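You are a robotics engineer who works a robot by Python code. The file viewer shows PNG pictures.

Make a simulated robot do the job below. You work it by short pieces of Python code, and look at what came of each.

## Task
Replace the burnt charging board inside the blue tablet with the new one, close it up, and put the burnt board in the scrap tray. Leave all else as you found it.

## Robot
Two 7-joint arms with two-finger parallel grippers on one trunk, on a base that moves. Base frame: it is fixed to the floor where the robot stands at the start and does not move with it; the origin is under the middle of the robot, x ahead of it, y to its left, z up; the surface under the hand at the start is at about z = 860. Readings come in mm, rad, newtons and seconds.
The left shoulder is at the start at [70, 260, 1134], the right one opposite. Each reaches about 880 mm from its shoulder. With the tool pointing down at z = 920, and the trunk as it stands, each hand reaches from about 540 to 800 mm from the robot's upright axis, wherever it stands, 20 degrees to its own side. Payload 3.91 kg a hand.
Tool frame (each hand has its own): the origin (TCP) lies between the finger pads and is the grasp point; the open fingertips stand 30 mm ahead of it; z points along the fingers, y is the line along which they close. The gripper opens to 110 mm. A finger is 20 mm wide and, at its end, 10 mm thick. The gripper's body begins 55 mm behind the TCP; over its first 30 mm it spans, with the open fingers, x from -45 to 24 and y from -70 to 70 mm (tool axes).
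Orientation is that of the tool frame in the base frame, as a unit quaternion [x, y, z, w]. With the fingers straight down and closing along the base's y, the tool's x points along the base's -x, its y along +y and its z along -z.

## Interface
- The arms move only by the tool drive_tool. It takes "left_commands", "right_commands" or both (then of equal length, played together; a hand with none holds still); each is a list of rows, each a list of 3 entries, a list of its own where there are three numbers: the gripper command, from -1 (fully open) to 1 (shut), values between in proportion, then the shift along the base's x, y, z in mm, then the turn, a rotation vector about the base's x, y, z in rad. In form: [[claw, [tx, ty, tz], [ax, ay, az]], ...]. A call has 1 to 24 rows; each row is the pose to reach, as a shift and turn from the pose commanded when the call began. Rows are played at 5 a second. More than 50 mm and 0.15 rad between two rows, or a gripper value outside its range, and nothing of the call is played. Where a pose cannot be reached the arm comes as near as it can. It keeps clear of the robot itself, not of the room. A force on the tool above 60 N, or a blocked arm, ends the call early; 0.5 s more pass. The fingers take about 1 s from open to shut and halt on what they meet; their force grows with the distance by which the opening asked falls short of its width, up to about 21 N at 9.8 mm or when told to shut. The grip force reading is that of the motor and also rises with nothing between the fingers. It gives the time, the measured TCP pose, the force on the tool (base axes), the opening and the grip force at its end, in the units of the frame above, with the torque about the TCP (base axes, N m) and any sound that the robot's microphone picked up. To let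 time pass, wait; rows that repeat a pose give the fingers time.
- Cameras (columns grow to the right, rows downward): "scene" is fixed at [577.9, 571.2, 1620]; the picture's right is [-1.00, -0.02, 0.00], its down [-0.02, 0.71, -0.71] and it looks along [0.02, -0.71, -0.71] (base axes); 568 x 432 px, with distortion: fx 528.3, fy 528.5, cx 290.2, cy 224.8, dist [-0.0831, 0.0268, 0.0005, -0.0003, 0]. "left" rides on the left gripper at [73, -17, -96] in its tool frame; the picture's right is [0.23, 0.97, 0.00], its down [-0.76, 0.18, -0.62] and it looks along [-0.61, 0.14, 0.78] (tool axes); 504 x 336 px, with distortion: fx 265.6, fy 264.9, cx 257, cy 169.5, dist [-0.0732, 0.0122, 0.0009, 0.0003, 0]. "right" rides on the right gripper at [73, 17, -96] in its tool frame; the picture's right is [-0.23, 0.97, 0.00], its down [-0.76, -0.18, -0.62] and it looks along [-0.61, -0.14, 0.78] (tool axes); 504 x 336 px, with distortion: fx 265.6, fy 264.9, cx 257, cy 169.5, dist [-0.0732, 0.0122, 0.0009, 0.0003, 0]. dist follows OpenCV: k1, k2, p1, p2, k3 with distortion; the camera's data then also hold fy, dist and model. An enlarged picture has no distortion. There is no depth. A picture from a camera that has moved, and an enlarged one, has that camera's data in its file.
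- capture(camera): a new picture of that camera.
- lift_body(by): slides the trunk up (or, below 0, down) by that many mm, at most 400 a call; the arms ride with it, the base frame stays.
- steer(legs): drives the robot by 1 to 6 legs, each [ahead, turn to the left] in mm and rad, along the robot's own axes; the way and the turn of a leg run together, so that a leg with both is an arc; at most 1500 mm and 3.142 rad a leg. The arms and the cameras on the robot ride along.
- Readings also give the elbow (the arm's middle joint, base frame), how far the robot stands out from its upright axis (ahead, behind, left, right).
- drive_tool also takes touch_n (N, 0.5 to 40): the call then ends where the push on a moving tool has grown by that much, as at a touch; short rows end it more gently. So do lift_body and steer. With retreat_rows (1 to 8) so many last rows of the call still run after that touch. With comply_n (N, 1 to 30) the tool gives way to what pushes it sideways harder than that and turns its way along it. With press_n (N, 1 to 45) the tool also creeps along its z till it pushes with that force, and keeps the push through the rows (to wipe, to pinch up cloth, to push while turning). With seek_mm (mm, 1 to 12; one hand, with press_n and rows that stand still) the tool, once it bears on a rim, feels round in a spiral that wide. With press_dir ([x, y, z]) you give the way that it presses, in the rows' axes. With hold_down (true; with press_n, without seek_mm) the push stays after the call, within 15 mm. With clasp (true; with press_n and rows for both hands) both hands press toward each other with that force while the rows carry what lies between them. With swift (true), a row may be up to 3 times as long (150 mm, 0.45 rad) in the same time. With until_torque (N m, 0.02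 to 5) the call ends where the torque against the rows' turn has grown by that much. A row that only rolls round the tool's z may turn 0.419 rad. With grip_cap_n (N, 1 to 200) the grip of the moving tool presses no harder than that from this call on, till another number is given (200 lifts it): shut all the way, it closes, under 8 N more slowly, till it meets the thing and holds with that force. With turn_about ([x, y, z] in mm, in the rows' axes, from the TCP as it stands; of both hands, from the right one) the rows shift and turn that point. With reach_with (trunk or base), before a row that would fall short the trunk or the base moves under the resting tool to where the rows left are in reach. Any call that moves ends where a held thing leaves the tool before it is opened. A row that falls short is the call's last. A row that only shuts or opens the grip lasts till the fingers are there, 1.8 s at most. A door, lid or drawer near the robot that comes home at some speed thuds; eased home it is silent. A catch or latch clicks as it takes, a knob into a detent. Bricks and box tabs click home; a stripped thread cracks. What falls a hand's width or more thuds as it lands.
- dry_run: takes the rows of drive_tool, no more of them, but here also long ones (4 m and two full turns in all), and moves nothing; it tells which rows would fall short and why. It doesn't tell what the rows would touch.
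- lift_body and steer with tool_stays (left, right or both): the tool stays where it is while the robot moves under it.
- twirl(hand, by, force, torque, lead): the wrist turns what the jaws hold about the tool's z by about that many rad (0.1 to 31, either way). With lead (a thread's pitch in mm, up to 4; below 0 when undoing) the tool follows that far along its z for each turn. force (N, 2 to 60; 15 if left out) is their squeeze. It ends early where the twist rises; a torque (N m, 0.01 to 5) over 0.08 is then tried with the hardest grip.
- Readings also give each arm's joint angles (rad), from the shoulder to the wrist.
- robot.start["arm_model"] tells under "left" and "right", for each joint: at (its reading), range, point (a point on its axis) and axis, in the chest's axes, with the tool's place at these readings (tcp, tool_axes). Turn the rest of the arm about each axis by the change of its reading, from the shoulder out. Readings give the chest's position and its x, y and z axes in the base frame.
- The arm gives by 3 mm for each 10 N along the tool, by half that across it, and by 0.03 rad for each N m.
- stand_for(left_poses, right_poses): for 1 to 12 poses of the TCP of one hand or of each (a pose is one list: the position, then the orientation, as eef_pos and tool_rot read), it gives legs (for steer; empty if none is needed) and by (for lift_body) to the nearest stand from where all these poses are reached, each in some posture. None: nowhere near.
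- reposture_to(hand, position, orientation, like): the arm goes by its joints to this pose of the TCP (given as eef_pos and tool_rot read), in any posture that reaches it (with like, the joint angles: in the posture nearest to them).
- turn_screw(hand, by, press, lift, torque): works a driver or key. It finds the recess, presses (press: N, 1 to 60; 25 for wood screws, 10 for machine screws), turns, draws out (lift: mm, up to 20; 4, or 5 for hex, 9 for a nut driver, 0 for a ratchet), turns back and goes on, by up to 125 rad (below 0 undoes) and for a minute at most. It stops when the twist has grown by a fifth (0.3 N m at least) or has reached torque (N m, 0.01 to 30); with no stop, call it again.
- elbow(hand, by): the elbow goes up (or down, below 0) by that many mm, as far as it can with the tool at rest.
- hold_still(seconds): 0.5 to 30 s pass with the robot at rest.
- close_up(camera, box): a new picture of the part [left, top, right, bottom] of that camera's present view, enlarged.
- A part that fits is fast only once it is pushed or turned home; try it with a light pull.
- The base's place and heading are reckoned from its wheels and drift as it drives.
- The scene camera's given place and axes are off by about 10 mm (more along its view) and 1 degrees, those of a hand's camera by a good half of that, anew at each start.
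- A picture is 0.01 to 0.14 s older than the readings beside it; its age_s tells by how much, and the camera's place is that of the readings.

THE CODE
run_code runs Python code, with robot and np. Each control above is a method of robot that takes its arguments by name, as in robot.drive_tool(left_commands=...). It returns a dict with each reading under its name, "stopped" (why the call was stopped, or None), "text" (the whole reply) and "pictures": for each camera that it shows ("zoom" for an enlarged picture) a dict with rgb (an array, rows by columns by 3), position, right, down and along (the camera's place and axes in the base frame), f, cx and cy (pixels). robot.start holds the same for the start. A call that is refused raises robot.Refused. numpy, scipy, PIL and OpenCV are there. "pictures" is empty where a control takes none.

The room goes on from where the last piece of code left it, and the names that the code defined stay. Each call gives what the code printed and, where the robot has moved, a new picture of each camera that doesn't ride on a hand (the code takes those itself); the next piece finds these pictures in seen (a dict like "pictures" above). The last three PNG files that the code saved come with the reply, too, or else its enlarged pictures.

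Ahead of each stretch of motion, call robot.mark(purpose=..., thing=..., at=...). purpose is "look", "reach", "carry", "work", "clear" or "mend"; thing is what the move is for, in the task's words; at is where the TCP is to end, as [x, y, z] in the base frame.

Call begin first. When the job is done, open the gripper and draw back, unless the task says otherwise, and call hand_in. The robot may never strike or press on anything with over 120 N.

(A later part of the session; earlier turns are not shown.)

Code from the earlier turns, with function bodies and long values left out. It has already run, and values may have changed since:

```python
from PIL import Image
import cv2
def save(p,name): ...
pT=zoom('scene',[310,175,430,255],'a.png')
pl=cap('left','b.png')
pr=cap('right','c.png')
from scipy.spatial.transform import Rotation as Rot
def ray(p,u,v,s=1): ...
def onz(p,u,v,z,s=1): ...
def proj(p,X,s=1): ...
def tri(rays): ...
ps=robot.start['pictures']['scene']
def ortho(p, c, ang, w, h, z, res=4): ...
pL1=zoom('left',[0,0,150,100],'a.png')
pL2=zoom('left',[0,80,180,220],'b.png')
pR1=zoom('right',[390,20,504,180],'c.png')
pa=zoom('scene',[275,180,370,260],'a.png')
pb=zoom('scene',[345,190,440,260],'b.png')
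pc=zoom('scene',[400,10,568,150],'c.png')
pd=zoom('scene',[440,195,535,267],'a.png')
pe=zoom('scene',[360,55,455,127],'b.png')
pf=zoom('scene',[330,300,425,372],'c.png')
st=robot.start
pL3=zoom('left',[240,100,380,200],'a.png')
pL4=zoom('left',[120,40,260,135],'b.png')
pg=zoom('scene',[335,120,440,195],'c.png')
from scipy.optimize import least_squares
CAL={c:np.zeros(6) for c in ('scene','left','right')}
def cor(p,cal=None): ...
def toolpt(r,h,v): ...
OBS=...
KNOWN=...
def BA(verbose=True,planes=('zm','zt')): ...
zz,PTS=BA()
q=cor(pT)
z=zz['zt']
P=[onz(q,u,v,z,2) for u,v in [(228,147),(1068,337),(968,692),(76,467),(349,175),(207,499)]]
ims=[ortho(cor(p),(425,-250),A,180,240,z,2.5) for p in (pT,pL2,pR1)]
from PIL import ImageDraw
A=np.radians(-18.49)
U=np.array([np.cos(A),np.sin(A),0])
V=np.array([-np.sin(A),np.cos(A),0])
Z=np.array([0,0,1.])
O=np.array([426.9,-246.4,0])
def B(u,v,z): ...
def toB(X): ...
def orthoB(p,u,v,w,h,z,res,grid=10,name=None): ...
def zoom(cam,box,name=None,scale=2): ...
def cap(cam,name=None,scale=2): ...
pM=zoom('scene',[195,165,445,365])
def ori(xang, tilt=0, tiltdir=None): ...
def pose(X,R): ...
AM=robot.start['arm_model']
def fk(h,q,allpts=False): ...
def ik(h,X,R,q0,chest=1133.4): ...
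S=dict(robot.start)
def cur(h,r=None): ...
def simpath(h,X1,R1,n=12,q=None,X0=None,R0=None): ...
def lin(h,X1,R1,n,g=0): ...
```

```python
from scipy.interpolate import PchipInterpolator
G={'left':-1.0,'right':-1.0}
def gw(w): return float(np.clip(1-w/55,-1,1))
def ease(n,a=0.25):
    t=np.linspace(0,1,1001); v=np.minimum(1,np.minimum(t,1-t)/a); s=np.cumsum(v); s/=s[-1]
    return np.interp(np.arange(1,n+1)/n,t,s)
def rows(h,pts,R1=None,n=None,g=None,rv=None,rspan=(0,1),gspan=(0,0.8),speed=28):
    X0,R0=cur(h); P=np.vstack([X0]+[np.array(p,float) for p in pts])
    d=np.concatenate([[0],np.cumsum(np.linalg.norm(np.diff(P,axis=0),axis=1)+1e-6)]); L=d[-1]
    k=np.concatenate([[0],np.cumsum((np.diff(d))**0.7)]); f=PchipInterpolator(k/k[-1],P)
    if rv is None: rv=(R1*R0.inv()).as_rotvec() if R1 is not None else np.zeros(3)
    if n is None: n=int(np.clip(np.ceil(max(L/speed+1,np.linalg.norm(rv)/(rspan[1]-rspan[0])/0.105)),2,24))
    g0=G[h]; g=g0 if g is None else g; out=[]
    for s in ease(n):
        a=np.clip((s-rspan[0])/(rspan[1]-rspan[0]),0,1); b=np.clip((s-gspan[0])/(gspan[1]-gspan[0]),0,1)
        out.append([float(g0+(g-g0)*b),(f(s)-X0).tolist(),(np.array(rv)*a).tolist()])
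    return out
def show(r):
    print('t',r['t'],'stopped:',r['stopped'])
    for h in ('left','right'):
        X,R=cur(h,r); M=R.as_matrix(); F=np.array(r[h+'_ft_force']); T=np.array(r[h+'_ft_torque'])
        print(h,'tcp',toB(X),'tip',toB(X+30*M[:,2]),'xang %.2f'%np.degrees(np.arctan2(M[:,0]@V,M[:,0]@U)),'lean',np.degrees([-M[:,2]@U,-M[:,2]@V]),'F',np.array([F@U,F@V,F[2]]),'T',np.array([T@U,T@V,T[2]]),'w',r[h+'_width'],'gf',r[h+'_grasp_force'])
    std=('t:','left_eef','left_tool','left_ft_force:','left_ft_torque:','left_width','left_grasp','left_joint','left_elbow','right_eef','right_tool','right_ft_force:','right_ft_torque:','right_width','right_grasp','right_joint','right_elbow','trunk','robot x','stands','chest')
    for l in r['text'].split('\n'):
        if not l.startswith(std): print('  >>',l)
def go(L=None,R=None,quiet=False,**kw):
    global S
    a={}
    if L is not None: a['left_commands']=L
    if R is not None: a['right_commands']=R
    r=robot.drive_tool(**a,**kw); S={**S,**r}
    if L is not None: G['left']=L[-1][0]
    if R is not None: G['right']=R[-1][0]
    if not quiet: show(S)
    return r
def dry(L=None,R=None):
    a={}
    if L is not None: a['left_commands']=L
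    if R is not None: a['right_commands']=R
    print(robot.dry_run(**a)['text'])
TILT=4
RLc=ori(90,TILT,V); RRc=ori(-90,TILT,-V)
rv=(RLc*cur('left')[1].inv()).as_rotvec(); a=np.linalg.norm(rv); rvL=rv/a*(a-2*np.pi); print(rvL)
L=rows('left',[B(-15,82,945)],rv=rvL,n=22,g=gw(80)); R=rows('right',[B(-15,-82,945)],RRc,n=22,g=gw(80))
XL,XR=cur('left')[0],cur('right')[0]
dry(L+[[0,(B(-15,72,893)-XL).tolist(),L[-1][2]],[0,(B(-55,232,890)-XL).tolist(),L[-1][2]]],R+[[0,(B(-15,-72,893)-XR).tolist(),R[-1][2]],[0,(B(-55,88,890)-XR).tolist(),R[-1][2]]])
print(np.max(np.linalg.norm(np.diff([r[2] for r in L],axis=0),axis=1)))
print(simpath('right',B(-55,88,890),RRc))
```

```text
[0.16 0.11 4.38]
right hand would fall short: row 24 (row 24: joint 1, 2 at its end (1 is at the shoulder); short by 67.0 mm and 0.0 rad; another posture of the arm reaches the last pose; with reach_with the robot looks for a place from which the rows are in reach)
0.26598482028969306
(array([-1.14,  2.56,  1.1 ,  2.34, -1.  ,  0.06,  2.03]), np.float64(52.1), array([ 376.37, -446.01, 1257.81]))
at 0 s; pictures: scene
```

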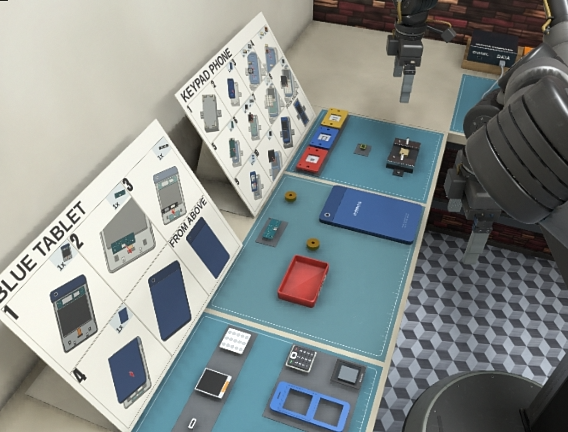

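```python
def chain(h,seq,chest,q=None):
    q=np.array(S[h+'_joint angles']) if q is None else np.array(q)
    X0,T=fk(h,q); X0=X0+[0,0,chest]; R0=Rot.from_matrix(T)
    for X1,R1,*rvv in seq:
        rv=rvv[0] if rvv else (R1*R0.inv()).as_rotvec(); n=14; w=0
        for k in range(1,n+1):
            q,e=ik(h,X0+(X1-X0)*k/n,Rot.from_rotvec(rv*k/n)*R0,q,chest); w=max(w,e)
        print('  ',h,toB(X1),q,round(w,1),toB(fk(h,q,True)[2][3]+[0,0,chest])); X0,R0=X1,R1
for dz in (80,150,220,280):
    print(dz)
    chain('right',[(B(-15,-72,893),RRc),(B(-15,-72,920),RRc),(B(-55,88,920),RRc),(B(-55,88,890),RRc),(B(-70,0,890),ori(-90))],1133.4+dz)
    chain('left',[(B(-15,72,893),RLc,rvL),(B(-55,232,920),RLc),(B(-85,0,890),ori(90)),(B(180,120,890),ori(90))],1133.4+dz)
```

```text
80
   right [-15. -72. 893.] [-1.11  2.44  0.55  2.28 -0.73 -0.15  1.65] 0.0 [   4.94 -256.81 1322.73]
   right [-15. -72. 920.] [-1.04  2.42  0.59  2.32 -0.79 -0.09  1.68] 0.0 [  -5.14 -267.27 1339.28]
   right [-55.  88. 920.] [-1.14  2.56  0.91  2.33 -0.84 -0.04  1.94] 71.3 [  16.67 -207.7  1332.97]
   right [-55.  88. 890.] [-1.14  2.56  0.8   2.32 -0.74 -0.09  1.88] 85.4 [  17.18 -209.41 1330.24]
   right [-70.  -0. 890.] [-1.14  2.56  0.7   2.41 -0.81 -0.17  1.91] 82.1 [  17.53 -211.27 1327.81]
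   left [-15.  72. 893.] [ 1.45 -0.39 -1.61  1.13 -1.44 -0.07  1.2 ] 8.9 [-126.22  309.78 1172.66]
   left [-55. 232. 920.] [ 1.78 -0.02 -1.97  1.76 -1.07  0.14  1.45] 0.8 [-135.15  452.77 1278.77]
   left [-85.   0. 890.] [ 1.4  -0.39 -1.6   1.43 -1.46 -0.17  1.48] 59.2 [-128.87  308.87 1154.03]
   left [180. 120. 890.] [ 1.58 -0.39 -1.98  0.72 -1.09  0.28  0.89] 94.4 [-123.58  313.18 1205.72]
150
   right [-15. -72. 893.] [-1.14  2.56  0.26  2.21 -0.38 -0.21  1.54] 30.3 [  17.45 -221.89 1389.32]
   right [-15. -72. 920.] [-1.14  2.56  0.34  2.23 -0.48 -0.21  1.6 ] 28.7 [  17.66 -219.81 1390.49]
   right [-55.  88. 920.] [-1.14  2.56  0.68  2.31 -0.62 -0.14  1.8 ] 107.2 [  17.61 -211.81 1397.19]
   right [-55.  88. 890.] [-1.14  2.56  0.6   2.3  -0.54 -0.16  1.75] 125.5 [  17.76 -213.55 1395.35]
   right [-70.  -0. 890.] [-1.14  2.56  0.46  2.35 -0.56 -0.24  1.72] 122.4 [  17.82 -216.67 1392.64]
   left [-15.  72. 893.] [ 1.25 -0.39 -1.57  1.   -1.42 -0.28  1.04] 11.5 [-139.87  305.17 1178.  ]
   left [-55. 232. 920.] [ 1.59 -0.02 -1.98  1.66 -1.09  0.    1.36] 3.6 [-129.25  452.38 1279.56]
   left [-85.   0. 890.] [ 1.18 -0.39 -1.59  1.29 -1.46 -0.38  1.32] 57.0 [-148.72  302.21 1152.95]
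   left [180. 120. 890.] [ 1.03 -0.39 -0.55  0.49 -0.96 -1.18 -0.3 ] 94.6 [-155.91  314.12 1130.35]
220
   right [-15. -72. 893.] [-1.14  2.56  0.13  2.18 -0.23 -0.19  1.45] 91.4 [  16.92 -225.53 1457.7 ]
   right [-15. -72. 920.] [-1.14  2.56  0.17  2.19 -0.28 -0.2   1.48] 89.7 [  17.11 -224.37 1458.16]
   right [-55.  88. 920.] [-1.14  2.56  0.5   2.28 -0.45 -0.18  1.68] 152.4 [  17.83 -215.68 1463.43]
   right [-55.  88. 890.] [-1.14  2.56  0.44  2.27 -0.39 -0.19  1.64] 174.1 [  17.81 -217.1  1462.31]
   right [-70.  -0. 890.] [-1.14  2.56  0.3   2.31 -0.38 -0.25  1.6 ] 171.2 [  17.58 -220.77 1459.93]
   left [-15.  72. 893.] [ 1.04 -0.39 -1.43  0.82 -1.36 -0.53  0.77] 16.0 [-165.97  296.71 1185.86]
   left [-55. 232. 920.] [ 1.39 -0.02 -1.94  1.51 -1.13 -0.13  1.2 ] 8.4 [-137.16  450.37 1275.01]
   left [-85.   0. 890.] [ 0.91 -0.39 -1.47  1.09 -1.44 -0.69  1.04] 53.4 [-188.53  289.02 1149.8 ]
   left [180. 120. 890.] [ 0.91 -0.39 -0.58  0.5  -0.7  -1.17 -0.53] 99.0 [-175.66  306.73 1164.3 ]
280
   right [-15. -72. 893.] [-1.14  2.56  0.07  2.16 -0.16 -0.18  1.41] 146.9 [  16.58 -227.39 1517.07]
   right [-15. -72. 920.] [-1.14  2.56  0.09  2.17 -0.19 -0.18  1.43] 145.1 [  16.72 -226.65 1517.31]
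   right [-55.  88. 920.] [-1.14  2.56  0.39  2.26 -0.34 -0.19  1.61] 196.9 [  17.76 -218.37 1521.41]
   right [-55.  88. 890.] [-1.14  2.56  0.35  2.25 -0.3  -0.19  1.58] 220.6 [  17.69 -219.5  1520.68]
   right [-70.  -0. 890.] [-1.14  2.56  0.21  2.28 -0.29 -0.24  1.53] 217.9 [  17.28 -223.22 1518.67]
   left [-15.  72. 893.] [ 0.69 -0.39 -0.87  0.72 -1.06 -1.15  0.06] 18.7 [-226.19  283.31 1163.36]
   left [-55. 232. 920.] [ 0.27 -0.34 -0.17  1.4  -0.89 -1.83 -0.75] 11.3 [-339.72  283.42 1079.23]
   left [-85.   0. 890.] [ 0.29 -0.39 -0.98  1.15 -0.24 -1.56 -0.62] 37.9 [-339.43  243.47 1092.05]
   left [180. 120. 890.] [ 0.84 -0.39 -0.63  0.47 -0.53 -1.1  -0.67] 110.4 [-189.34  301.12 1204.33]
at 0 s; pictures: none, as the robot has not moved
```

```python
def chain2(h,seq,chest,yaw=0,q=None,fwd=0):
    Rb=Rot.from_rotvec([0,0,-np.radians(yaw)])
    q=np.array(S[h+'_joint angles']) if q is None else np.array(q)
    X0,T=fk(h,q); X0=X0+[0,0,chest]; R0=Rot.from_matrix(T); lo,hi=np.array(AM[h]['range']).T
    for Xw,R1,*rvv in seq:
        X1=Rb.apply(Xw)-[fwd,0,0]; R1=Rb*R1
        rv=(R1*R0.inv()).as_rotvec(); n=14; w=0
        if rvv and rv[2]<0: a=np.linalg.norm(rv); rv=rv/a*(a-2*np.pi)
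        for k in range(1,n+1):
            q,e=ik(h,X0+(X1-X0)*k/n,Rot.from_rotvec(rv*k/n)*R0,q,chest); w=max(w,e)
        print('  ',h,toB(Xw),q,round(w,1),'marg %.2f'%np.min(np.minimum(q-lo,hi-q)),'elb z %.0f'%(fk(h,q,True)[2][3][2]+chest)); X0,R0=X1,R1
seqR=[(B(-15,-72,893),RRc),(B(-55,88,920),RRc),(B(-55,88,890),RRc),(B(-85,0,890),ori(-90)),(B(180,120,900),ori(-90)),(B(75,228,900),ori(-90))]
seqL=[(B(-15,72,893),RLc,1),(B(-55,232,920),RLc),(B(-85,0,890),ori(90)),(B(85,30,900),ori(90)),(B(180,120,900),ori(90))]
for dz,yaw in ((0,0),(-80,0),(-160,0),(-160,-10),(-220,-10)):
    print(dz,yaw); chain2('right',seqR,1133.4+dz,yaw); chain2('left',seqL,1133.4+dz,yaw)
for dz,yaw in ((0,0),(0,-18.5)):
    print('normal posture',dz,yaw); chain2('right',seqR,1133.4+dz,yaw,q=[2.3,0.6,-2.2,2.0,-1,0.4,2.0]); chain2('left',seqL,1133.4+dz,yaw)
```

```text
0 0
   right [-15. -72. 893.] [-0.88  2.41  0.6   2.36 -0.84  0.04  1.72] 0.0 marg 0.15 elb z 1301
   right [-55.  88. 920.] [-1.14  2.56  1.22  2.35 -1.09  0.13  2.07] 43.4 marg 0.01 elb z 1262
   right [-55.  88. 890.] [-1.14  2.56  1.1   2.34 -1.    0.06  2.03] 52.1 marg 0.01 elb z 1258
   right [-85.   0. 890.] [-1.14  2.56  1.07  2.5  -1.11  0.02  2.15] 48.9 marg 0.01 elb z 1257
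   right [180. 120. 900.] [-1.14  2.56  0.99  1.71 -0.98  0.26  1.47] 105.7 marg 0.01 elb z 1255
   right [ 75. 228. 900.] [-1.14  2.56  1.11  1.98 -0.92  0.18  1.74] 162.9 marg 0.01 elb z 1259
   left [-15.  72. 893.] [ 1.7  -0.39 -1.65  1.23 -1.4   0.17  1.31] 7.4 marg 0.01 elb z 1173
   left [-55. 232. 920.] [ 1.97 -0.   -1.94  1.82 -1.04  0.31  1.51] 0.0 marg 0.40 elb z 1271
   left [-85.   0. 890.] [ 1.69 -0.39 -1.61  1.53 -1.37  0.1   1.62] 58.2 marg 0.01 elb z 1172
   left [ 85.  30. 900.] [ 1.71 -0.39 -1.7   1.04 -1.29  0.18  1.15] 85.9 marg 0.01 elb z 1176
   left [180. 120. 900.] [ 1.8  -0.39 -2.08  0.82 -1.03  0.51  1.04] 90.3 marg 0.01 elb z 1196
-80 0
   right [-15. -72. 893.] [-0.65  2.39  0.65  2.37 -0.91  0.29  1.75] 0.0 marg 0.14 elb z 1270
   right [-55.  88. 920.] [-1.14  2.56  1.53  2.32 -1.33  0.35  2.12] 30.7 marg 0.01 elb z 1191
   right [-55.  88. 890.] [-1.14  2.56  1.42  2.34 -1.25  0.27  2.11] 33.5 marg 0.01 elb z 1187
   right [-85.   0. 890.] [-0.94  2.56  1.18  2.5  -1.13  0.3   2.2 ] 30.2 marg 0.01 elb z 1239
   right [180. 120. 900.] [-1.14  2.56  1.21  1.65 -1.22  0.31  1.41] 94.0 marg 0.01 elb z 1182
   right [ 75. 228. 900.] [-1.14  2.56  1.31  1.94 -1.11  0.27  1.75] 149.8 marg 0.01 elb z 1184
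   left [-15.  72. 893.] [ 1.95 -0.39 -1.71  1.26 -1.31  0.43  1.38] 5.9 marg 0.01 elb z 1176
   left [-55. 232. 920.] [ 2.15  0.02 -1.91  1.8  -1.03  0.5   1.52] 0.0 marg 0.42 elb z 1254
   left [-85.   0. 890.] [ 2.01 -0.39 -1.64  1.56 -1.21  0.38  1.71] 52.2 marg 0.01 elb z 1194
   left [ 85.  30. 900.] [ 1.94 -0.39 -1.78  1.09 -1.21  0.43  1.25] 86.2 marg 0.01 elb z 1170
   left [180. 120. 900.] [ 2.   -0.39 -2.21  0.89 -0.89  0.74  1.19] 91.1 marg 0.01 elb z 1178
-160 0
   right [-15. -72. 893.] [-0.45  2.4   0.69  2.31 -0.98  0.55  1.72] 0.0 marg 0.16 elb z 1227
   right [-55.  88. 920.] [-0.95  2.56  1.56  2.25 -1.35  0.56  2.09] 30.2 marg 0.01 elb z 1166
   right [-55.  88. 890.] [-1.03  2.56  1.57  2.28 -1.35  0.48  2.11] 30.1 marg 0.01 elb z 1144
   right [-85.   0. 890.] [-0.65  2.55  1.14  2.47 -1.05  0.56  2.18] 26.3 marg 0.02 elb z 1227
   right [180. 120. 900.] [-1.14  2.56  1.44  1.57 -1.46  0.32  1.34] 97.5 marg 0.01 elb z 1108
   right [ 75. 228. 900.] [-1.14  2.56  1.51  1.89 -1.28  0.34  1.73] 149.9 marg 0.01 elb z 1110
   left [-15.  72. 893.] [ 2.23 -0.39 -1.83  1.26 -1.13  0.74  1.45] 6.4 marg 0.01 elb z 1174
   left [-55. 232. 920.] [ 2.33  0.02 -1.91  1.73 -1.03  0.7   1.47] 0.0 marg 0.42 elb z 1226
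   left [-85.   0. 890.] [ 2.31 -0.39 -1.7   1.52 -1.03  0.66  1.77] 43.7 marg 0.01 elb z 1198
   left [ 85.  30. 900.] [ 2.19 -0.39 -1.92  1.12 -1.03  0.71  1.37] 89.2 marg 0.01 elb z 1161
   left [180. 120. 900.] [ 2.18 -0.39 -2.37  0.92 -0.61  0.98  1.41] 95.0 marg 0.01 elb z 1151
-160 -10
   right [-15. -72. 893.] [-0.67  2.56  0.92  2.15 -1.02  0.56  1.64] 0.0 marg 0.01 elb z 1220
   right [-55.  88. 920.] [-0.99  2.56  1.56  2.21 -1.23  0.51  1.94] 85.9 marg 0.01 elb z 1156
   right [-55.  88. 890.] [-1.07  2.56  1.56  2.24 -1.24  0.44  1.94] 85.8 marg 0.01 elb z 1134
   right [-85.   0. 890.] [-1.    2.56  1.58  2.35 -1.37  0.54  1.99] 81.6 marg 0.01 elb z 1153
   right [180. 120. 900.] [-1.14  2.56  1.42  1.7  -1.23  0.31  1.36] 171.9 marg 0.01 elb z 1108
   right [ 75. 228. 900.] [-1.14  2.56  1.49  1.96 -1.1   0.31  1.68] 219.4 marg 0.01 elb z 1110
   left [-15.  72. 893.] [ 2.21 -0.2  -1.84  1.45 -1.15  0.66  1.59] 0.0 marg 0.20 elb z 1183
   left [-55. 232. 920.] [ 2.35  0.22 -1.92  1.92 -1.06  0.65  1.61] 0.0 marg 0.41 elb z 1228
   left [-85.   0. 890.] [ 2.34 -0.39 -1.82  1.49 -1.03  0.75  1.85] 0.0 marg 0.01 elb z 1204
   left [ 85.  30. 900.] [ 2.24 -0.39 -2.17  1.06 -0.94  0.92  1.46] 39.3 marg 0.01 elb z 1170
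   left [180. 120. 900.] [ 2.14 -0.39 -2.56  0.79 -0.69  1.15  1.38] 39.9 marg 0.01 elb z 1136
-220 -10
   right [-15. -72. 893.] [-0.6   2.56  1.01  2.06 -1.15  0.71  1.57] 0.0 marg 0.01 elb z 1177
   right [-55.  88. 920.] [-0.85  2.56  1.55  2.15 -1.22  0.65  1.92] 89.2 marg 0.01 elb z 1133
   right [-55.  88. 890.] [-0.92  2.56  1.56  2.19 -1.23  0.58  1.93] 89.0 marg 0.01 elb z 1116
   right [-85.   0. 890.] [-0.85  2.56  1.57  2.27 -1.37  0.69  1.93] 83.2 marg 0.01 elb z 1134
   right [180. 120. 900.] [-1.11  2.56  1.52  1.67 -1.33  0.34  1.34] 180.0 marg 0.01 elb z 1060
   right [ 75. 228. 900.] [-1.07  2.56  1.54  1.94 -1.14  0.39  1.69] 224.3 marg 0.01 elb z 1073
   left [-15.  72. 893.] [ 2.33 -0.22 -1.86  1.36 -1.17  0.83  1.52] 0.0 marg 0.19 elb z 1158
   left [-55. 232. 920.] [ 2.47  0.21 -1.94  1.82 -1.08  0.82  1.54] 0.0 marg 0.39 elb z 1201
   left [-85.   0. 890.] [ 2.48 -0.38 -1.84  1.41 -1.02  0.92  1.8 ] 0.0 marg 0.02 elb z 1177
   left [ 85.  30. 900.] [ 2.4  -0.39 -2.33  1.08 -0.61  1.12  1.68] 44.4 marg 0.01 elb z 1149
   left [180. 120. 900.] [ 2.22 -0.39 -2.56  0.76 -0.71  1.25  1.37] 48.9 marg 0.01 elb z 1102
normal posture 0 0
   right [-15. -72. 893.] [ 2.03  0.89 -2.12  2.37 -1.17  0.05  1.73] 0.0 marg 0.15 elb z 1233
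   right [-55.  88. 920.] [ 2.03  0.4  -1.99  2.29 -1.06  0.12  2.18] 0.0 marg 0.22 elb z 1280
   right [-55.  88. 890.] [ 1.95  0.38 -2.02  2.28 -1.06  0.04  2.16] 0.0 marg 0.23 elb z 1256
   right [-85.   0. 890.] [ 2.26  0.29 -2.56  2.5  -0.62 -0.07  2.15] 0.7 marg 0.01 elb z 1348
   right [180. 120. 900.] [ 1.89  0.2  -2.21  1.22 -1.12  0.49  1.35] 0.0 marg 0.34 elb z 1233
   right [ 75. 228. 900.] [ 1.9   0.02 -2.09  1.4  -1.12  0.41  1.7 ] 0.0 marg 0.34 elb z 1241
   left [-15.  72. 893.] [ 1.7  -0.39 -1.65  1.23 -1.4   0.17  1.31] 7.4 marg 0.01 elb z 1173
   left [-55. 232. 920.] [ 1.97 -0.   -1.94  1.82 -1.04  0.31  1.51] 0.0 marg 0.40 elb z 1271
   left [-85.   0. 890.] [ 1.69 -0.39 -1.61  1.53 -1.37  0.1   1.62] 58.2 marg 0.01 elb z 1172
   left [ 85.  30. 900.] [ 1.71 -0.39 -1.7   1.04 -1.29  0.18  1.15] 85.9 marg 0.01 elb z 1176
   left [180. 120. 900.] [ 1.8  -0.39 -2.08  0.82 -1.03  0.51  1.04] 90.3 marg 0.01 elb z 1196
normal posture 0 -18.5
   right [-15. -72. 893.] [ 1.94  0.45 -2.05  2.04 -1.07  0.16  1.56] 0.0 marg 0.40 elb z 1249
   right [-55.  88. 920.] [ 1.98  0.05 -1.93  1.95 -1.04  0.24  1.91] 0.0 marg 0.42 elb z 1275
   right [-55.  88. 890.] [ 1.92  0.04 -1.95  1.94 -1.04  0.17  1.89] 0.0 marg 0.43 elb z 1251
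   right [-85.   0. 890.] [ 1.97  0.2  -2.01  2.2  -1.06  0.12  1.94] 0.0 marg 0.32 elb z 1266
   right [180. 120. 900.] [ 1.8  -0.39 -2.56  0.62 -0.93  0.95  1.25] 8.6 marg 0.01 elb z 1185
   right [ 75. 228. 900.] [ 1.77 -0.39 -1.91  0.87 -1.32  0.4   1.29] 20.3 marg 0.01 elb z 1191
   left [-15.  72. 893.] [ 1.87 -0.04 -1.91  1.69 -1.12  0.24  1.75] 0.0 marg 0.35 elb z 1233
   left [-55. 232. 920.] [ 2.01  0.37 -2.    2.17 -1.06  0.18  1.77] 0.0 marg 0.34 elb z 1277
   left [-85.   0. 890.] [ 1.93 -0.29 -1.91  1.68 -1.09  0.29  1.99] 0.0 marg 0.11 elb z 1249
   left [ 85.  30. 900.] [ 1.88 -0.32 -2.15  1.03 -1.11  0.59  1.41] 0.0 marg 0.08 elb z 1223
   left [180. 120. 900.] [ 1.81 -0.31 -2.5   0.67 -0.99  0.9   1.15] 0.0 marg 0.06 elb z 1193
at 0 s; pictures: none, as the robot has not moved
```

```python
seqR=[(B(-15,-82,960),RRc),(B(-15,-72,893),RRc),(B(-55,88,890),RRc),(B(-75,0,890),ori(-90)),(B(85,-20,900),ori(-90))]
seqL=[(B(-15,72,893),RLc,1),(B(-55,232,890),RLc),(B(-85,0,890),ori(90)),(B(75,228,900),ori(90)),(B(180,120,900),ori(90))]
for dz,yaw in ((0,-21),(0,-24),(0,-27)):
    print('normal posture',dz,yaw); chain2('right',seqR,1133.4+dz,yaw,q=[2.3,0.6,-2.2,2.0,-1,0.4,2.0]); chain2('left',seqL,1133.4+dz,yaw)
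q0=np.array(S['right_joint angles'])
def jl(qa,qb):
    for s in np.linspace(0,1,7):
        X,T,p=fk('right',qa+(qb-qa)*s,True); print('   ',X+[0,0,1133.4],T[:,2],p[3]+[0,0,1133.4])
qb,e=ik('right',B(-15,-90,1000),RRc,np.array([2.2,0.8,-2.2,2.3,-1,0.3,1.7])); print(qb,e); jl(q0,qb)
Rb=Rot.from_rotvec([0,0,np.radians(24)])
qa,e=ik('right',Rb.apply(cur('right')[0]),Rb*cur('right')[1],q0); print(qa,e)
qb,e=ik('right',Rb.apply(B(-15,-90,1000)),Rb*RRc,np.array([2.2,0.4,-2.0,2.0,-1,0.3,1.7])); print(qb,e); jl(qa,qb)
```

```text
normal posture 0 -21
   right [-15. -82. 960.] [ 2.1   0.42 -2.04  2.01 -1.08  0.34  1.53] 0.0 marg 0.39 elb z 1301
   right [-15. -72. 893.] [ 1.94  0.39 -2.05  1.99 -1.07  0.18  1.53] 0.0 marg 0.40 elb z 1249
   right [-55.  88. 890.] [ 1.91 -0.01 -1.94  1.89 -1.05  0.19  1.85] 0.0 marg 0.40 elb z 1249
   right [-75.  -0. 890.] [ 1.96  0.16 -2.01  2.12 -1.06  0.14  1.87] 0.0 marg 0.40 elb z 1264
   right [ 85. -20. 900.] [ 1.92  0.11 -2.12  1.47 -1.09  0.4   1.32] 0.0 marg 0.37 elb z 1248
   left [-15.  72. 893.] [ 1.87  0.01 -1.92  1.75 -1.11  0.22  1.79] 0.0 marg 0.35 elb z 1236
   left [-55. 232. 890.] [ 1.94  0.41 -2.03  2.2  -1.06  0.09  1.79] 0.0 marg 0.31 elb z 1251
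   left [-85.   0. 890.] [ 1.93 -0.25 -1.92  1.73 -1.09  0.28  2.03] 0.0 marg 0.15 elb z 1250
   left [ 75. 228. 900.] [ 1.95  0.27 -2.13  1.65 -1.09  0.33  1.4 ] 0.0 marg 0.38 elb z 1256
   left [180. 120. 900.] [ 1.81 -0.22 -2.38  0.75 -1.09  0.77  1.11] 0.0 marg 0.18 elb z 1200
normal posture 0 -24
   right [-15. -82. 960.] [ 2.09  0.35 -2.03  1.95 -1.07  0.36  1.49] 0.0 marg 0.40 elb z 1302
   right [-15. -72. 893.] [ 1.93  0.32 -2.04  1.93 -1.06  0.2   1.49] 0.0 marg 0.41 elb z 1250
   right [-55.  88. 890.] [ 1.91 -0.06 -1.93  1.84 -1.05  0.21  1.81] 0.0 marg 0.34 elb z 1247
   right [-75.  -0. 890.] [ 1.95  0.1  -2.    2.06 -1.06  0.16  1.82] 0.0 marg 0.41 elb z 1263
   right [ 85. -20. 900.] [ 1.91  0.03 -2.12  1.39 -1.09  0.43  1.27] 0.0 marg 0.37 elb z 1245
   left [-15.  72. 893.] [ 1.88  0.07 -1.93  1.81 -1.11  0.2   1.84] 0.0 marg 0.36 elb z 1238
   left [-55. 232. 890.] [ 1.95  0.47 -2.04  2.26 -1.07  0.07  1.83] 0.0 marg 0.26 elb z 1251
   left [-85.   0. 890.] [ 1.93 -0.19 -1.93  1.79 -1.08  0.26  2.08] 0.0 marg 0.21 elb z 1253
   left [ 75. 228. 900.] [ 1.96  0.35 -2.14  1.72 -1.09  0.3   1.44] 0.0 marg 0.37 elb z 1256
   left [180. 120. 900.] [ 1.83 -0.1  -2.29  0.88 -1.13  0.66  1.13] 0.0 marg 0.28 elb z 1210
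normal posture 0 -27
   right [-15. -82. 960.] [ 2.08  0.28 -2.03  1.89 -1.06  0.38  1.46] 0.0 marg 0.41 elb z 1302
   right [-15. -72. 893.] [ 1.92  0.25 -2.03  1.87 -1.05  0.23  1.46] 0.0 marg 0.42 elb z 1250
   right [-55.  88. 890.] [ 1.9  -0.12 -1.92  1.78 -1.05  0.23  1.76] 0.0 marg 0.28 elb z 1245
   right [-75.  -0. 890.] [ 1.95  0.05 -1.99  2.01 -1.06  0.19  1.78] 0.0 marg 0.41 elb z 1262
   right [ 85. -20. 900.] [ 1.9  -0.05 -2.13  1.3  -1.09  0.47  1.23] 0.0 marg 0.35 elb z 1240
   left [-15.  72. 893.] [ 1.89  0.13 -1.94  1.87 -1.1   0.19  1.88] 0.0 marg 0.37 elb z 1241
   left [-55. 232. 890.] [ 1.96  0.53 -2.05  2.31 -1.08  0.05  1.86] 0.0 marg 0.20 elb z 1250
   left [-85.   0. 890.] [ 1.93 -0.14 -1.94  1.84 -1.08  0.24  2.13] 0.0 marg 0.26 elb z 1255
   left [ 75. 228. 900.] [ 1.97  0.42 -2.15  1.78 -1.1   0.27  1.47] 0.0 marg 0.36 elb z 1257
   left [180. 120. 900.] [ 1.85  0.   -2.24  1.   -1.14  0.59  1.18] 0.0 marg 0.33 elb z 1219
[ 2.41  0.92 -2.19  2.37 -1.21  0.39  1.71] 0.0034317457471368094
    [ 348.05 -528.18 1034.8 ] [-0. -0. -1.] [ 110.78 -567.09 1352.78]
    [ 311.55 -529.31  988.41] [ 0.08  0.21 -0.97] [  46.65 -611.21 1275.49]
    [ 318.92 -475.18  941.4 ] [ 0.11  0.42 -0.9 ] [  48.52 -634.93 1188.4 ]
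    [ 346.47 -396.57  924.68] [ 0.06  0.55 -0.83] [ 105.94 -637.82 1134.25]
    [ 367.49 -329.5   935.57] [-0.03  0.53 -0.85] [ 185.11 -621.58 1139.77]
    [ 377.74 -302.5   960.03] [-0.06  0.36 -0.93] [ 244.06 -589.42 1205.69]
    [ 384.13 -327.   1000.  ] [ 0.02  0.07 -1.  ] [ 249.41 -545.12 1308.33]
[-0.78  2.56  0.74  1.72 -1.16  0.58  2.14] 0.016812143189456837
[ 2.19  0.36 -2.05  1.94 -1.06  0.46  1.48] 0.002182774219325323
    [ 533.34 -341.61 1035.4 ] [ 0. -0. -1.] [ 315.02 -451.57 1350.98]
    [ 458.51 -528.47 1073.98] [ 0.18  0.09 -0.98] [ 161.36 -562.98 1343.01]
    [ 404.14 -560.79  992.33] [ 0.29  0.36 -0.89] [  80.69 -627.56 1227.47]
    [ 439.32 -445.46  917.5 ] [ 0.24  0.66 -0.71] [ 128.12 -633.83 1103.38]
    [ 481.43 -270.32  925.25] [ 0.    0.77 -0.64] [ 259.89 -583.28 1074.73]
    [ 476.99 -147.41  961.44] [-0.17  0.56 -0.81] [ 370.48 -488.73 1171.22]
    [ 483.92 -142.49 1000.  ] [-0.01  0.07 -1.  ] [ 373.9  -368.67 1333.25]
at 0 s; pictures: none, as the robot has not moved
```

```python
p=zoom('scene',[400,0,568,200],'a.png')
im=Image.open('a.png'); d=ImageDraw.Draw(im)
for X in ([106,-638,1134],[106,-638,1060],[106,-638,860],[48,-635,1188],[185,-621,1140]):
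    x,y=proj(cor(p),X,2)[0]; d.ellipse([x-5,y-5,x+5,y+5],outline='red'); print(X,toB(X),x,y)
im.save('a.png')
cap('right','b.png')
```

```text
[106, -638, 1134] [-180.14 -473.16 1134.  ] 781.9104160647794 93.48941859417403
[106, -638, 1060] [-180.14 -473.16 1060.  ] 743.7057105995857 222.56799891091225
[106, -638, 860] [-180.14 -473.16  860.  ] 654.4190655757907 524.2322374015296
[48, -635, 1188] [-236.1 -488.7 1188. ] 923.2965751161944 -3.86000132037384
[185, -621, 1140] [-110.61 -431.98 1140.  ] 647.4362597140534 92.49344595106197
at 0 s; pictures: a.png, b.png
```

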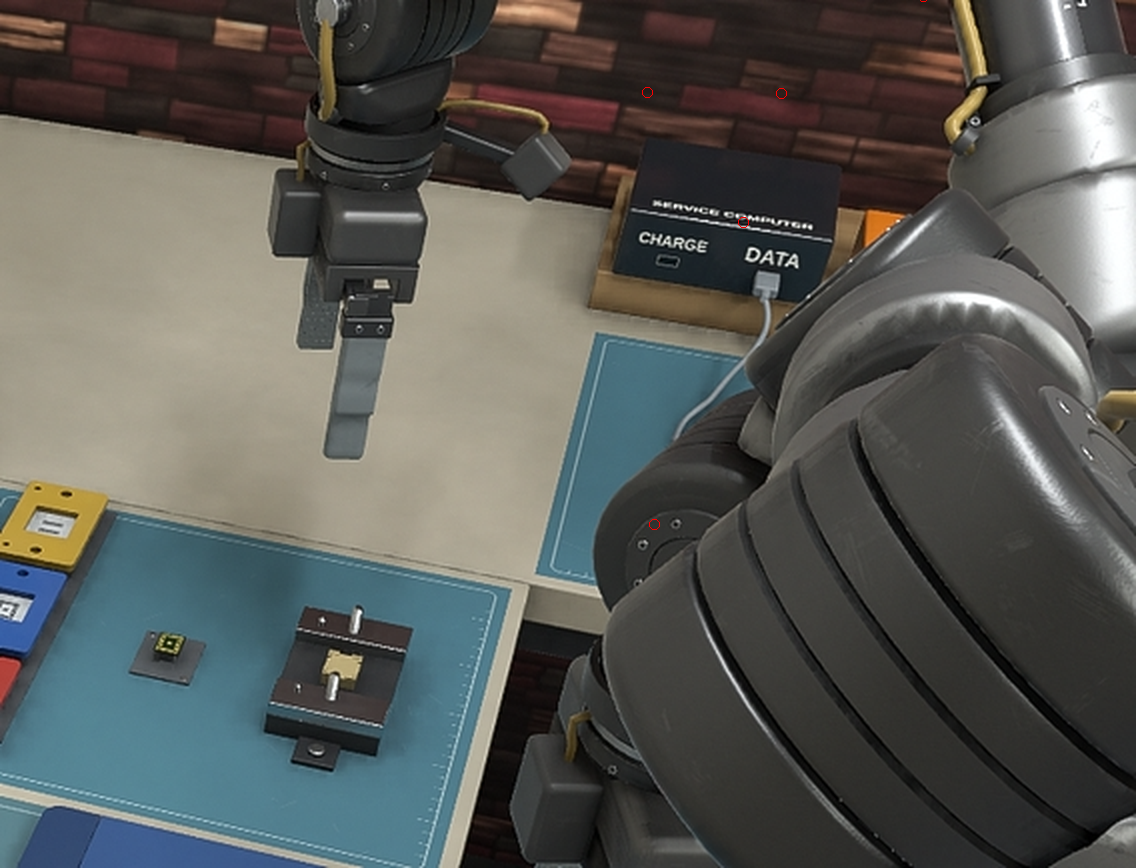

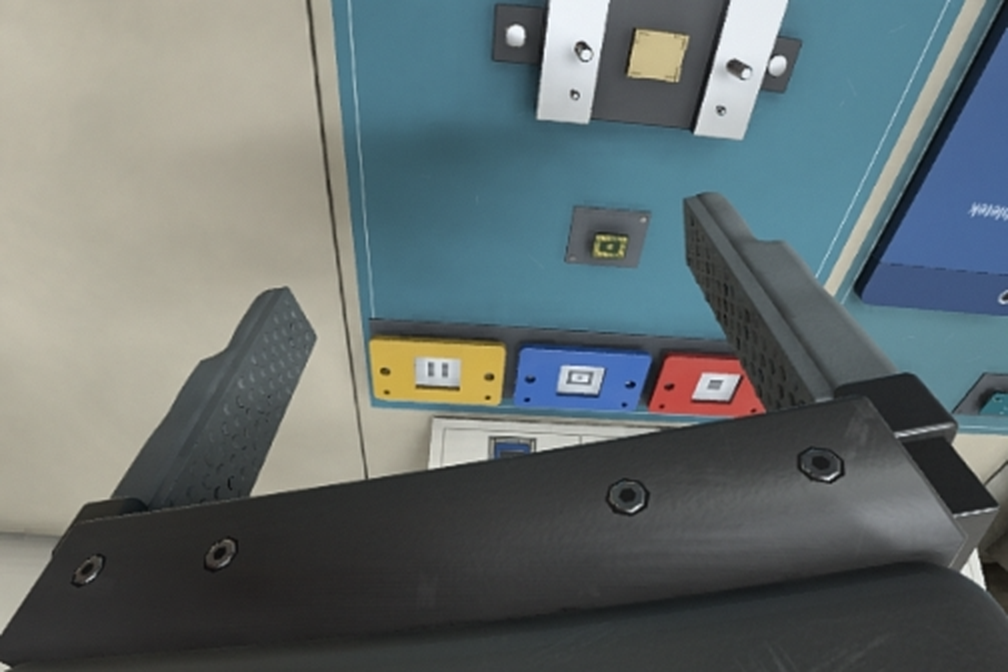

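```python
pNB=zoom('scene',[228,195,323,267])
REF={'T':zoom('scene',[310,175,430,255]),'all':cap('scene')}
X=B(-15,-100,1025)
qb,e=ik('right',X,RRc,np.array([2.2,0.8,-2.2,2.3,-1,0.3,1.7])); print(qb,e)
robot.mark(purpose='reach',thing='back cover of the blue tablet',at=X.tolist())
try:
    r=robot.reposture_to(hand='right',position=X.tolist(),orientation=RRc.as_quat().tolist(),like=qb.tolist()); S={**S,**r}; print(r['text']); show(S)
except robot.Refused as e: print('refused',e)
```

```text
[ 2.49  0.94 -2.18  2.35 -1.26  0.47  1.67] 0.003764505261113771
t: 5.4
left_eef_pos: [316.4, -30.7, 1048.3]
left_tool_rot: [0.0, 1.0, 0.0, -0.001]
left_ft_force: [-0.1, -0.2, -0.3]
left_ft_torque: [0.01, -0.02, 0.01]
left_width: 110.0
left_grasp_force: 0.0
left_joint angles: [2.203, -0.063, -1.524, 2.086, -1.227, 0.539, -2.45]
left_elbow: [373.1, 207.1, 1354.9]
right_eef_pos: [381.2, -337.2, 1024.7]
right_tool_rot: [-0.584, 0.811, 0.02, 0.029]
right_ft_force: [0.4, -0.5, 0.1]
right_ft_torque: [-0.03, 0.01, 0.02]
right_width: 109.8
right_grasp_force: 0.0
right_joint angles: [2.475, 0.942, -2.164, 2.354, -1.271, 0.466, 1.669]
right_elbow: [234.6, -553.5, 1313.8]
trunk travel left (down, up): [-644.0, 296.0]
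robot x, y, heading: [-1.1, -3.6, -0.0]
stands out: [456.0, 284.0, 323.0, 629.0]
chest position: [-0.0, -0.1, 1133.5]
chest axes: [[1.0, 0.0, -0.0002], [0.0, 1.0, 0.0003], [0.0002, -0.0003, 1.0]]
t 5.4 stopped: None
left tcp [-173.2   169.52 1048.3 ] tip [-173.26  169.5  1018.3 ] xang -161.51 lean [0.11 0.04] F [-0.03 -0.22 -0.3 ] T [ 0.02 -0.02  0.01] w 110.0 gf 0.0
right tcp [ -14.54 -100.61 1024.7 ] tip [-14.5  -98.49 994.77] xang -89.99 lean [-0.08 -4.03] F [ 0.54 -0.35  0.1 ] T [-0.03 -0.    0.02] w 109.8 gf 0.0
at 5 s; pictures: scene, 041_zoom.png, 042_zoom.png
```

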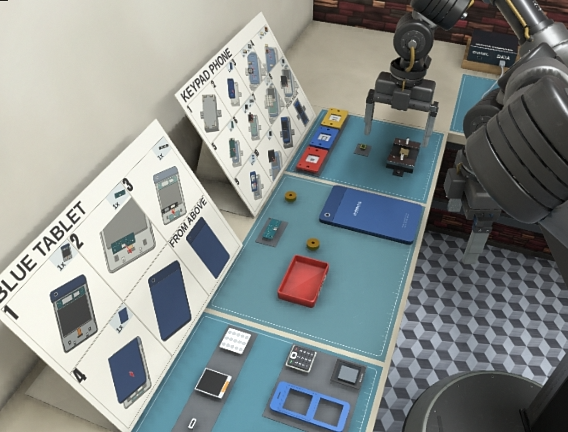

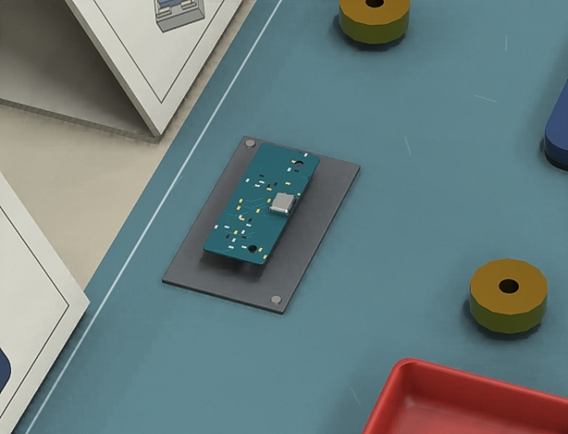

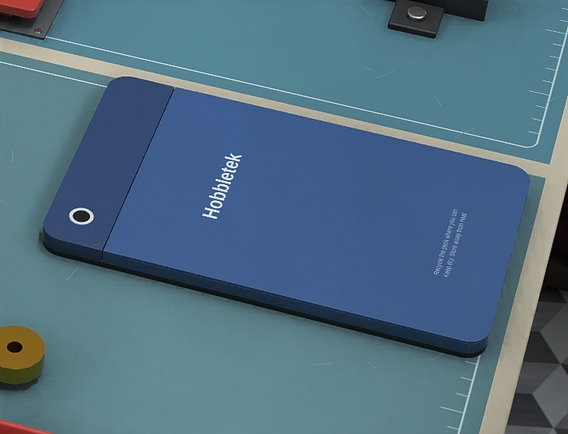

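```python
pr2=cap('right','a.png'); S2=dict(S)
ph=zoom('scene',[355,85,450,157],'c.png')
robot.mark(purpose='reach',thing='back cover of the blue tablet',at=[277,-157,1048])
r=robot.steer(legs=[[0,-0.42]],tool_stays='right'); S={**S,**r}; print(r['text']); show(S)
pr3=cap('right'); pl3=cap('left','b.png'); S3=dict(S)
```

```text
t: 10.0
left_eef_pos: [274.2, -156.5, 1048.5]
left_tool_rot: [0.208, 0.978, 0.001, 0.0]
left_ft_force: [-0.5, 0.5, -0.1]
left_ft_torque: [0.02, 0.01, -0.01]
left_width: 110.0
left_grasp_force: 0.1
left_joint angles: [2.199, -0.063, -1.522, 2.089, -1.229, 0.538, -2.45]
left_elbow: [422.0, 34.4, 1355.1]
right_eef_pos: [380.8, -336.7, 1024.8]
right_tool_rot: [-0.584, 0.811, 0.018, 0.029]
right_ft_force: [0.3, -0.6, 0.3]
right_ft_torque: [0.0, 0.01, -0.01]
right_width: 109.8
right_grasp_force: 0.0
right_joint angles: [2.236, 0.386, -2.039, 1.932, -1.096, 0.51, 1.443]
right_elbow: [179.3, -493.1, 1345.8]
trunk travel left (down, up): [-645.0, 295.0]
robot x, y, heading: [0.2, -1.6, -0.422]
stands out: [556.0, 284.0, 323.0, 450.0]
chest position: [-0.8, -1.1, 1133.7]
chest axes: [[0.9137, -0.4063, -0.0002], [0.4063, 0.9137, 0.0002], [0.0001, -0.0003, 1.0]]
t 10.0 stopped: None
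left tcp [-173.33   36.83 1048.5 ] tip [-173.34   36.89 1018.5 ] xang 174.48 lean [ 0.01 -0.11] F [-0.63  0.32 -0.1 ] T [ 0.02  0.02 -0.01] w 110.0 gf 0.1
right tcp [ -15.08 -100.26 1024.8 ] tip [-14.94 -98.22 994.87] xang -89.99 lean [-0.27 -3.9 ] F [ 0.47 -0.47  0.3 ] T [-0.    0.01 -0.01] w 109.8 gf 0.0
at 10 s; pictures: scene, a.png, c.png, b.png
```

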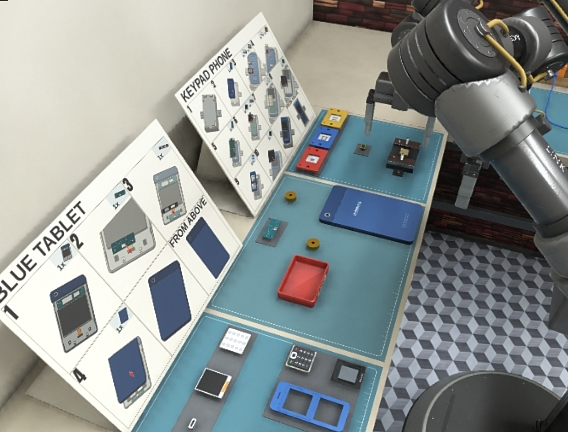

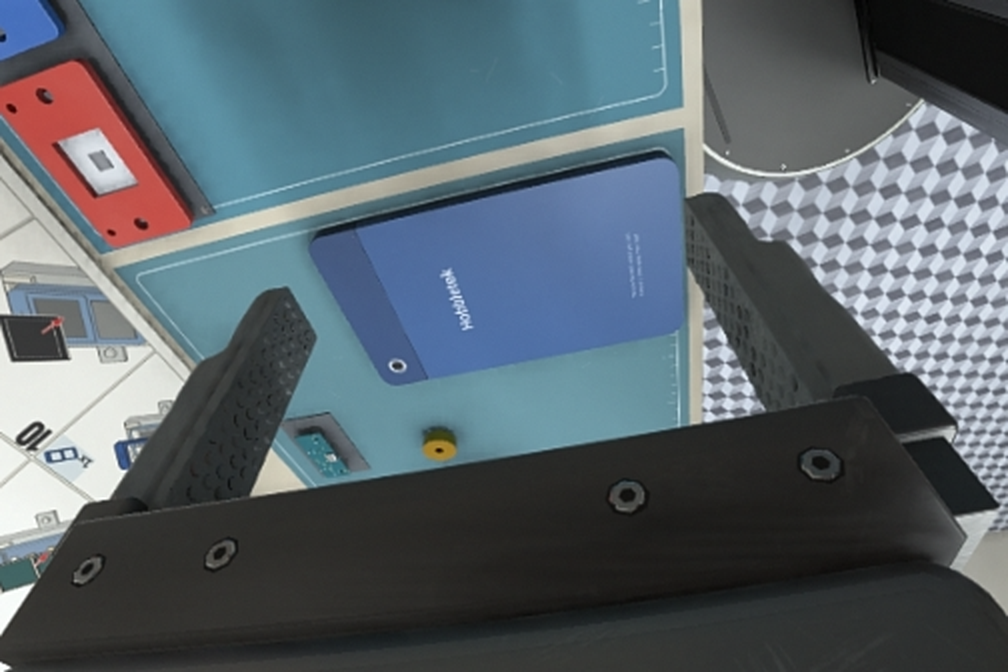

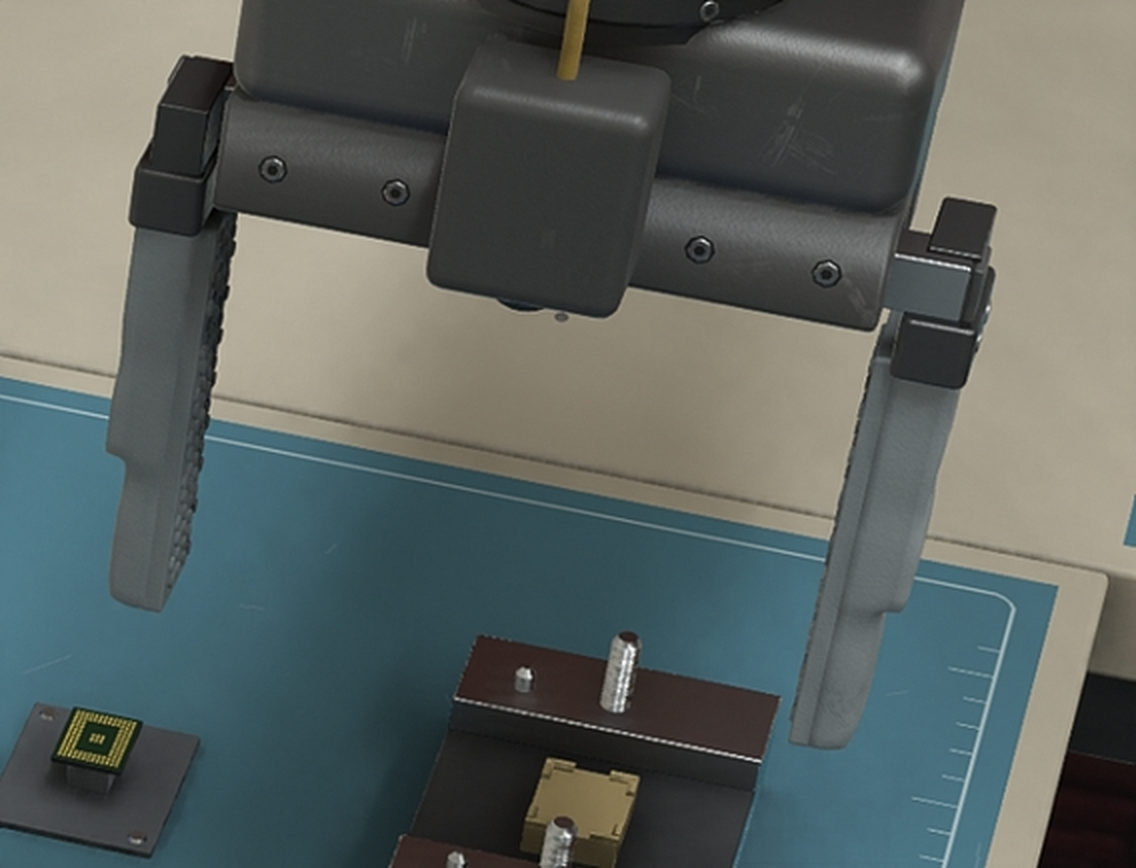

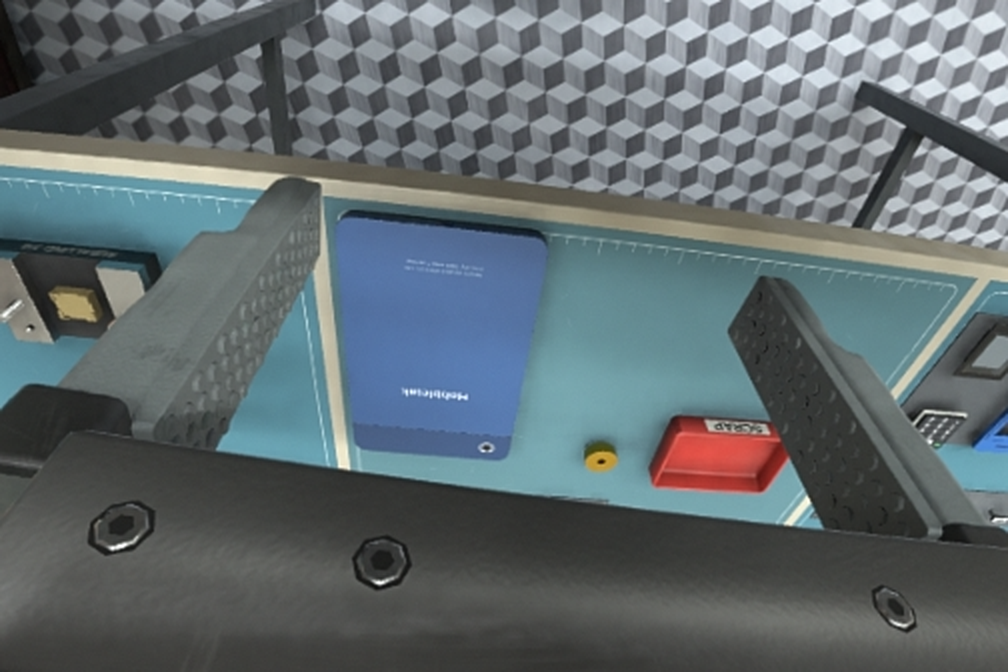

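```python
import os,glob
ZM,ZT=858.95,869.23
LM={'cam':((84.7,41.8),'zt',8),'H':((31,17),'zt',8),'k':((31,-17),'zt',8),'txtL':((-73.5,17),'zt',8),'txtR':((-73.5,-17),'zt',8),
    'm1':((-101,-82),'zm',10),'m2':((-101,336),'zm',10),'m3':((218,-63),'zm',10),'m4':((218,336),'zm',10),
    't5':((-97,91.4),'zm',11),'t3':((-97,191.4),'zm',11),'t1':((-97,291.4),'zm',11),'tr':((-97,-126),'zm',11),'tr2':((-97,-226),'zm',11)}
TPL={}; LOBS=[]
def gray(im):
    g=cv2.cvtColor(im,cv2.COLOR_RGB2GRAY).astype(np.float32); return cv2.GaussianBlur(g,(0,0),1.5)-cv2.GaussianBlur(g,(0,0),12)
def zoomat(cam,X,pfull,k=6,name=None):
    H,W=pfull['rgb'].shape[:2]; c=cor(pfull); d=np.array(X)-c['position']
    if d@c['along']<0.55*np.linalg.norm(d): return None
    x,y=proj(c,X)[0]
    if not(6<x<W-6 and 6<y<H-6): return None
    w,h=W/k,H/k; x0=np.clip(x-w/2,0,W-w); y0=np.clip(y-h/2,0,H-h)
    return zoom(cam,[x0,y0,x0+w,y0+h],name)
def peak(m):
    _,mx,_,(x,y)=cv2.minMaxLoc(m)
    if 0<x<m.shape[1]-1 and 0<y<m.shape[0]-1:
        f=lambda a,b,c:0.5*(a-c)/(a-2*b+c)
        return mx,x+f(*m[y,x-1:x+2]),y+f(*m[y-1:y+2,x])
    return 0,x,y
def match(p,tpl,u,v,z,r,srch=4.5,res=10):
    im=gray(ortho(cor(p),B(u,v,0),A,2*(r+srch),2*(r+srch),z,res))
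    mx,x,y=peak(cv2.matchTemplate(im,tpl,cv2.TM_CCOEFF_NORMED))
    return mx,-(y/res-srch),-(x/res-srch)
def survey(cam,tag,only=None,thr=0.7):
    pf_=cap(cam); out=[]
    for n,((u,v),pl_,r) in LM.items():
        if only and pl_ not in only: continue
        z={'zt':ZT,'zm':ZM}.get(pl_,ZT)
        p=zoomat(cam,B(u,v,z),pf_,6 if cam=='scene' else 4.5)
        if p is None: continue
        if n not in TPL: TPL[n]=gray(ortho(cor(p),B(u,v,0),A,2*(r+4.5),2*(r+4.5),z,10))[45:-45,45:-45]
        mx,du,dv=match(p,TPL[n],u,v,z,r)
        if mx>thr:
            px=proj(cor(p),B(u+du,v+dv,z))[0]; LOBS.append((n,tag,{k:w for k,w in p.items() if k!='rgb'},px)); out.append('%s %.2f (%.2f,%.2f)'%(n,mx,du,dv))
    print(cam,tag,'; '.join(out))
survey('scene','s'); survey('left','l3'); survey('right','r3')
for p in (pr2,pr3): print([np.round(match(p,TPL[n],*LM[n][0],ZT if LM[n][1]=='zt' else ZM,LM[n][2]),2) for n in ('cam','m1','m3')])
zoomat('right',B(179,120,868),pr3,6,'a.png'); pNB2=zoomat('right',B(179,120,868),pr3,6,'b.png'); zoomat('left',B(-100,0,866),pl3,4,'c.png');
```

```text
scene s cam 1.00 (-0.00,-0.00); H 1.00 (-0.00,-0.00); k 1.00 (-0.00,-0.00); txtL 1.00 (-0.00,-0.00); txtR 1.00 (-0.00,-0.00); m1 1.00 (0.00,-0.00); m2 1.00 (0.00,-0.00); m3 1.00 (0.00,0.00); m4 1.00 (-0.00,-0.00); t5 1.00 (-0.00,-0.00); t3 1.00 (-0.00,0.00); t1 1.00 (-0.00,0.00); tr 1.00 (-0.00,0.00); tr2 1.00 (-0.00,0.00)
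left l3 cam 0.99 (-0.57,1.20); H 0.98 (-0.26,1.23); k 0.97 (-0.46,1.55); txtL 0.86 (0.27,1.16); txtR 0.83 (0.09,1.41); m2 0.99 (0.68,0.36); t5 0.99 (0.19,0.73); t3 0.95 (0.44,0.55); t1 0.99 (0.59,0.31); tr 0.97 (-0.16,1.78); tr2 0.97 (-0.31,2.23)
right r3 cam 0.99 (0.90,1.76); H 0.98 (0.70,1.58); k 0.97 (0.54,1.74); txtL 0.88 (0.50,1.33); txtR 0.82 (0.36,1.51); m1 0.95 (0.27,1.28); m3 0.89 (0.83,1.99); t5 0.98 (0.45,0.96)
[array([ 0.71,  0.99, -0.39]), array([0.82, 0.81, 0.1 ]), array([0.58, 0.73, 0.41])]
[array([0.68, 1.13, 1.06]), array([0.82, 0.61, 0.84]), array([0.58, 0.91, 1.56])]
at 10 s; pictures: a.png, b.png, c.png
```

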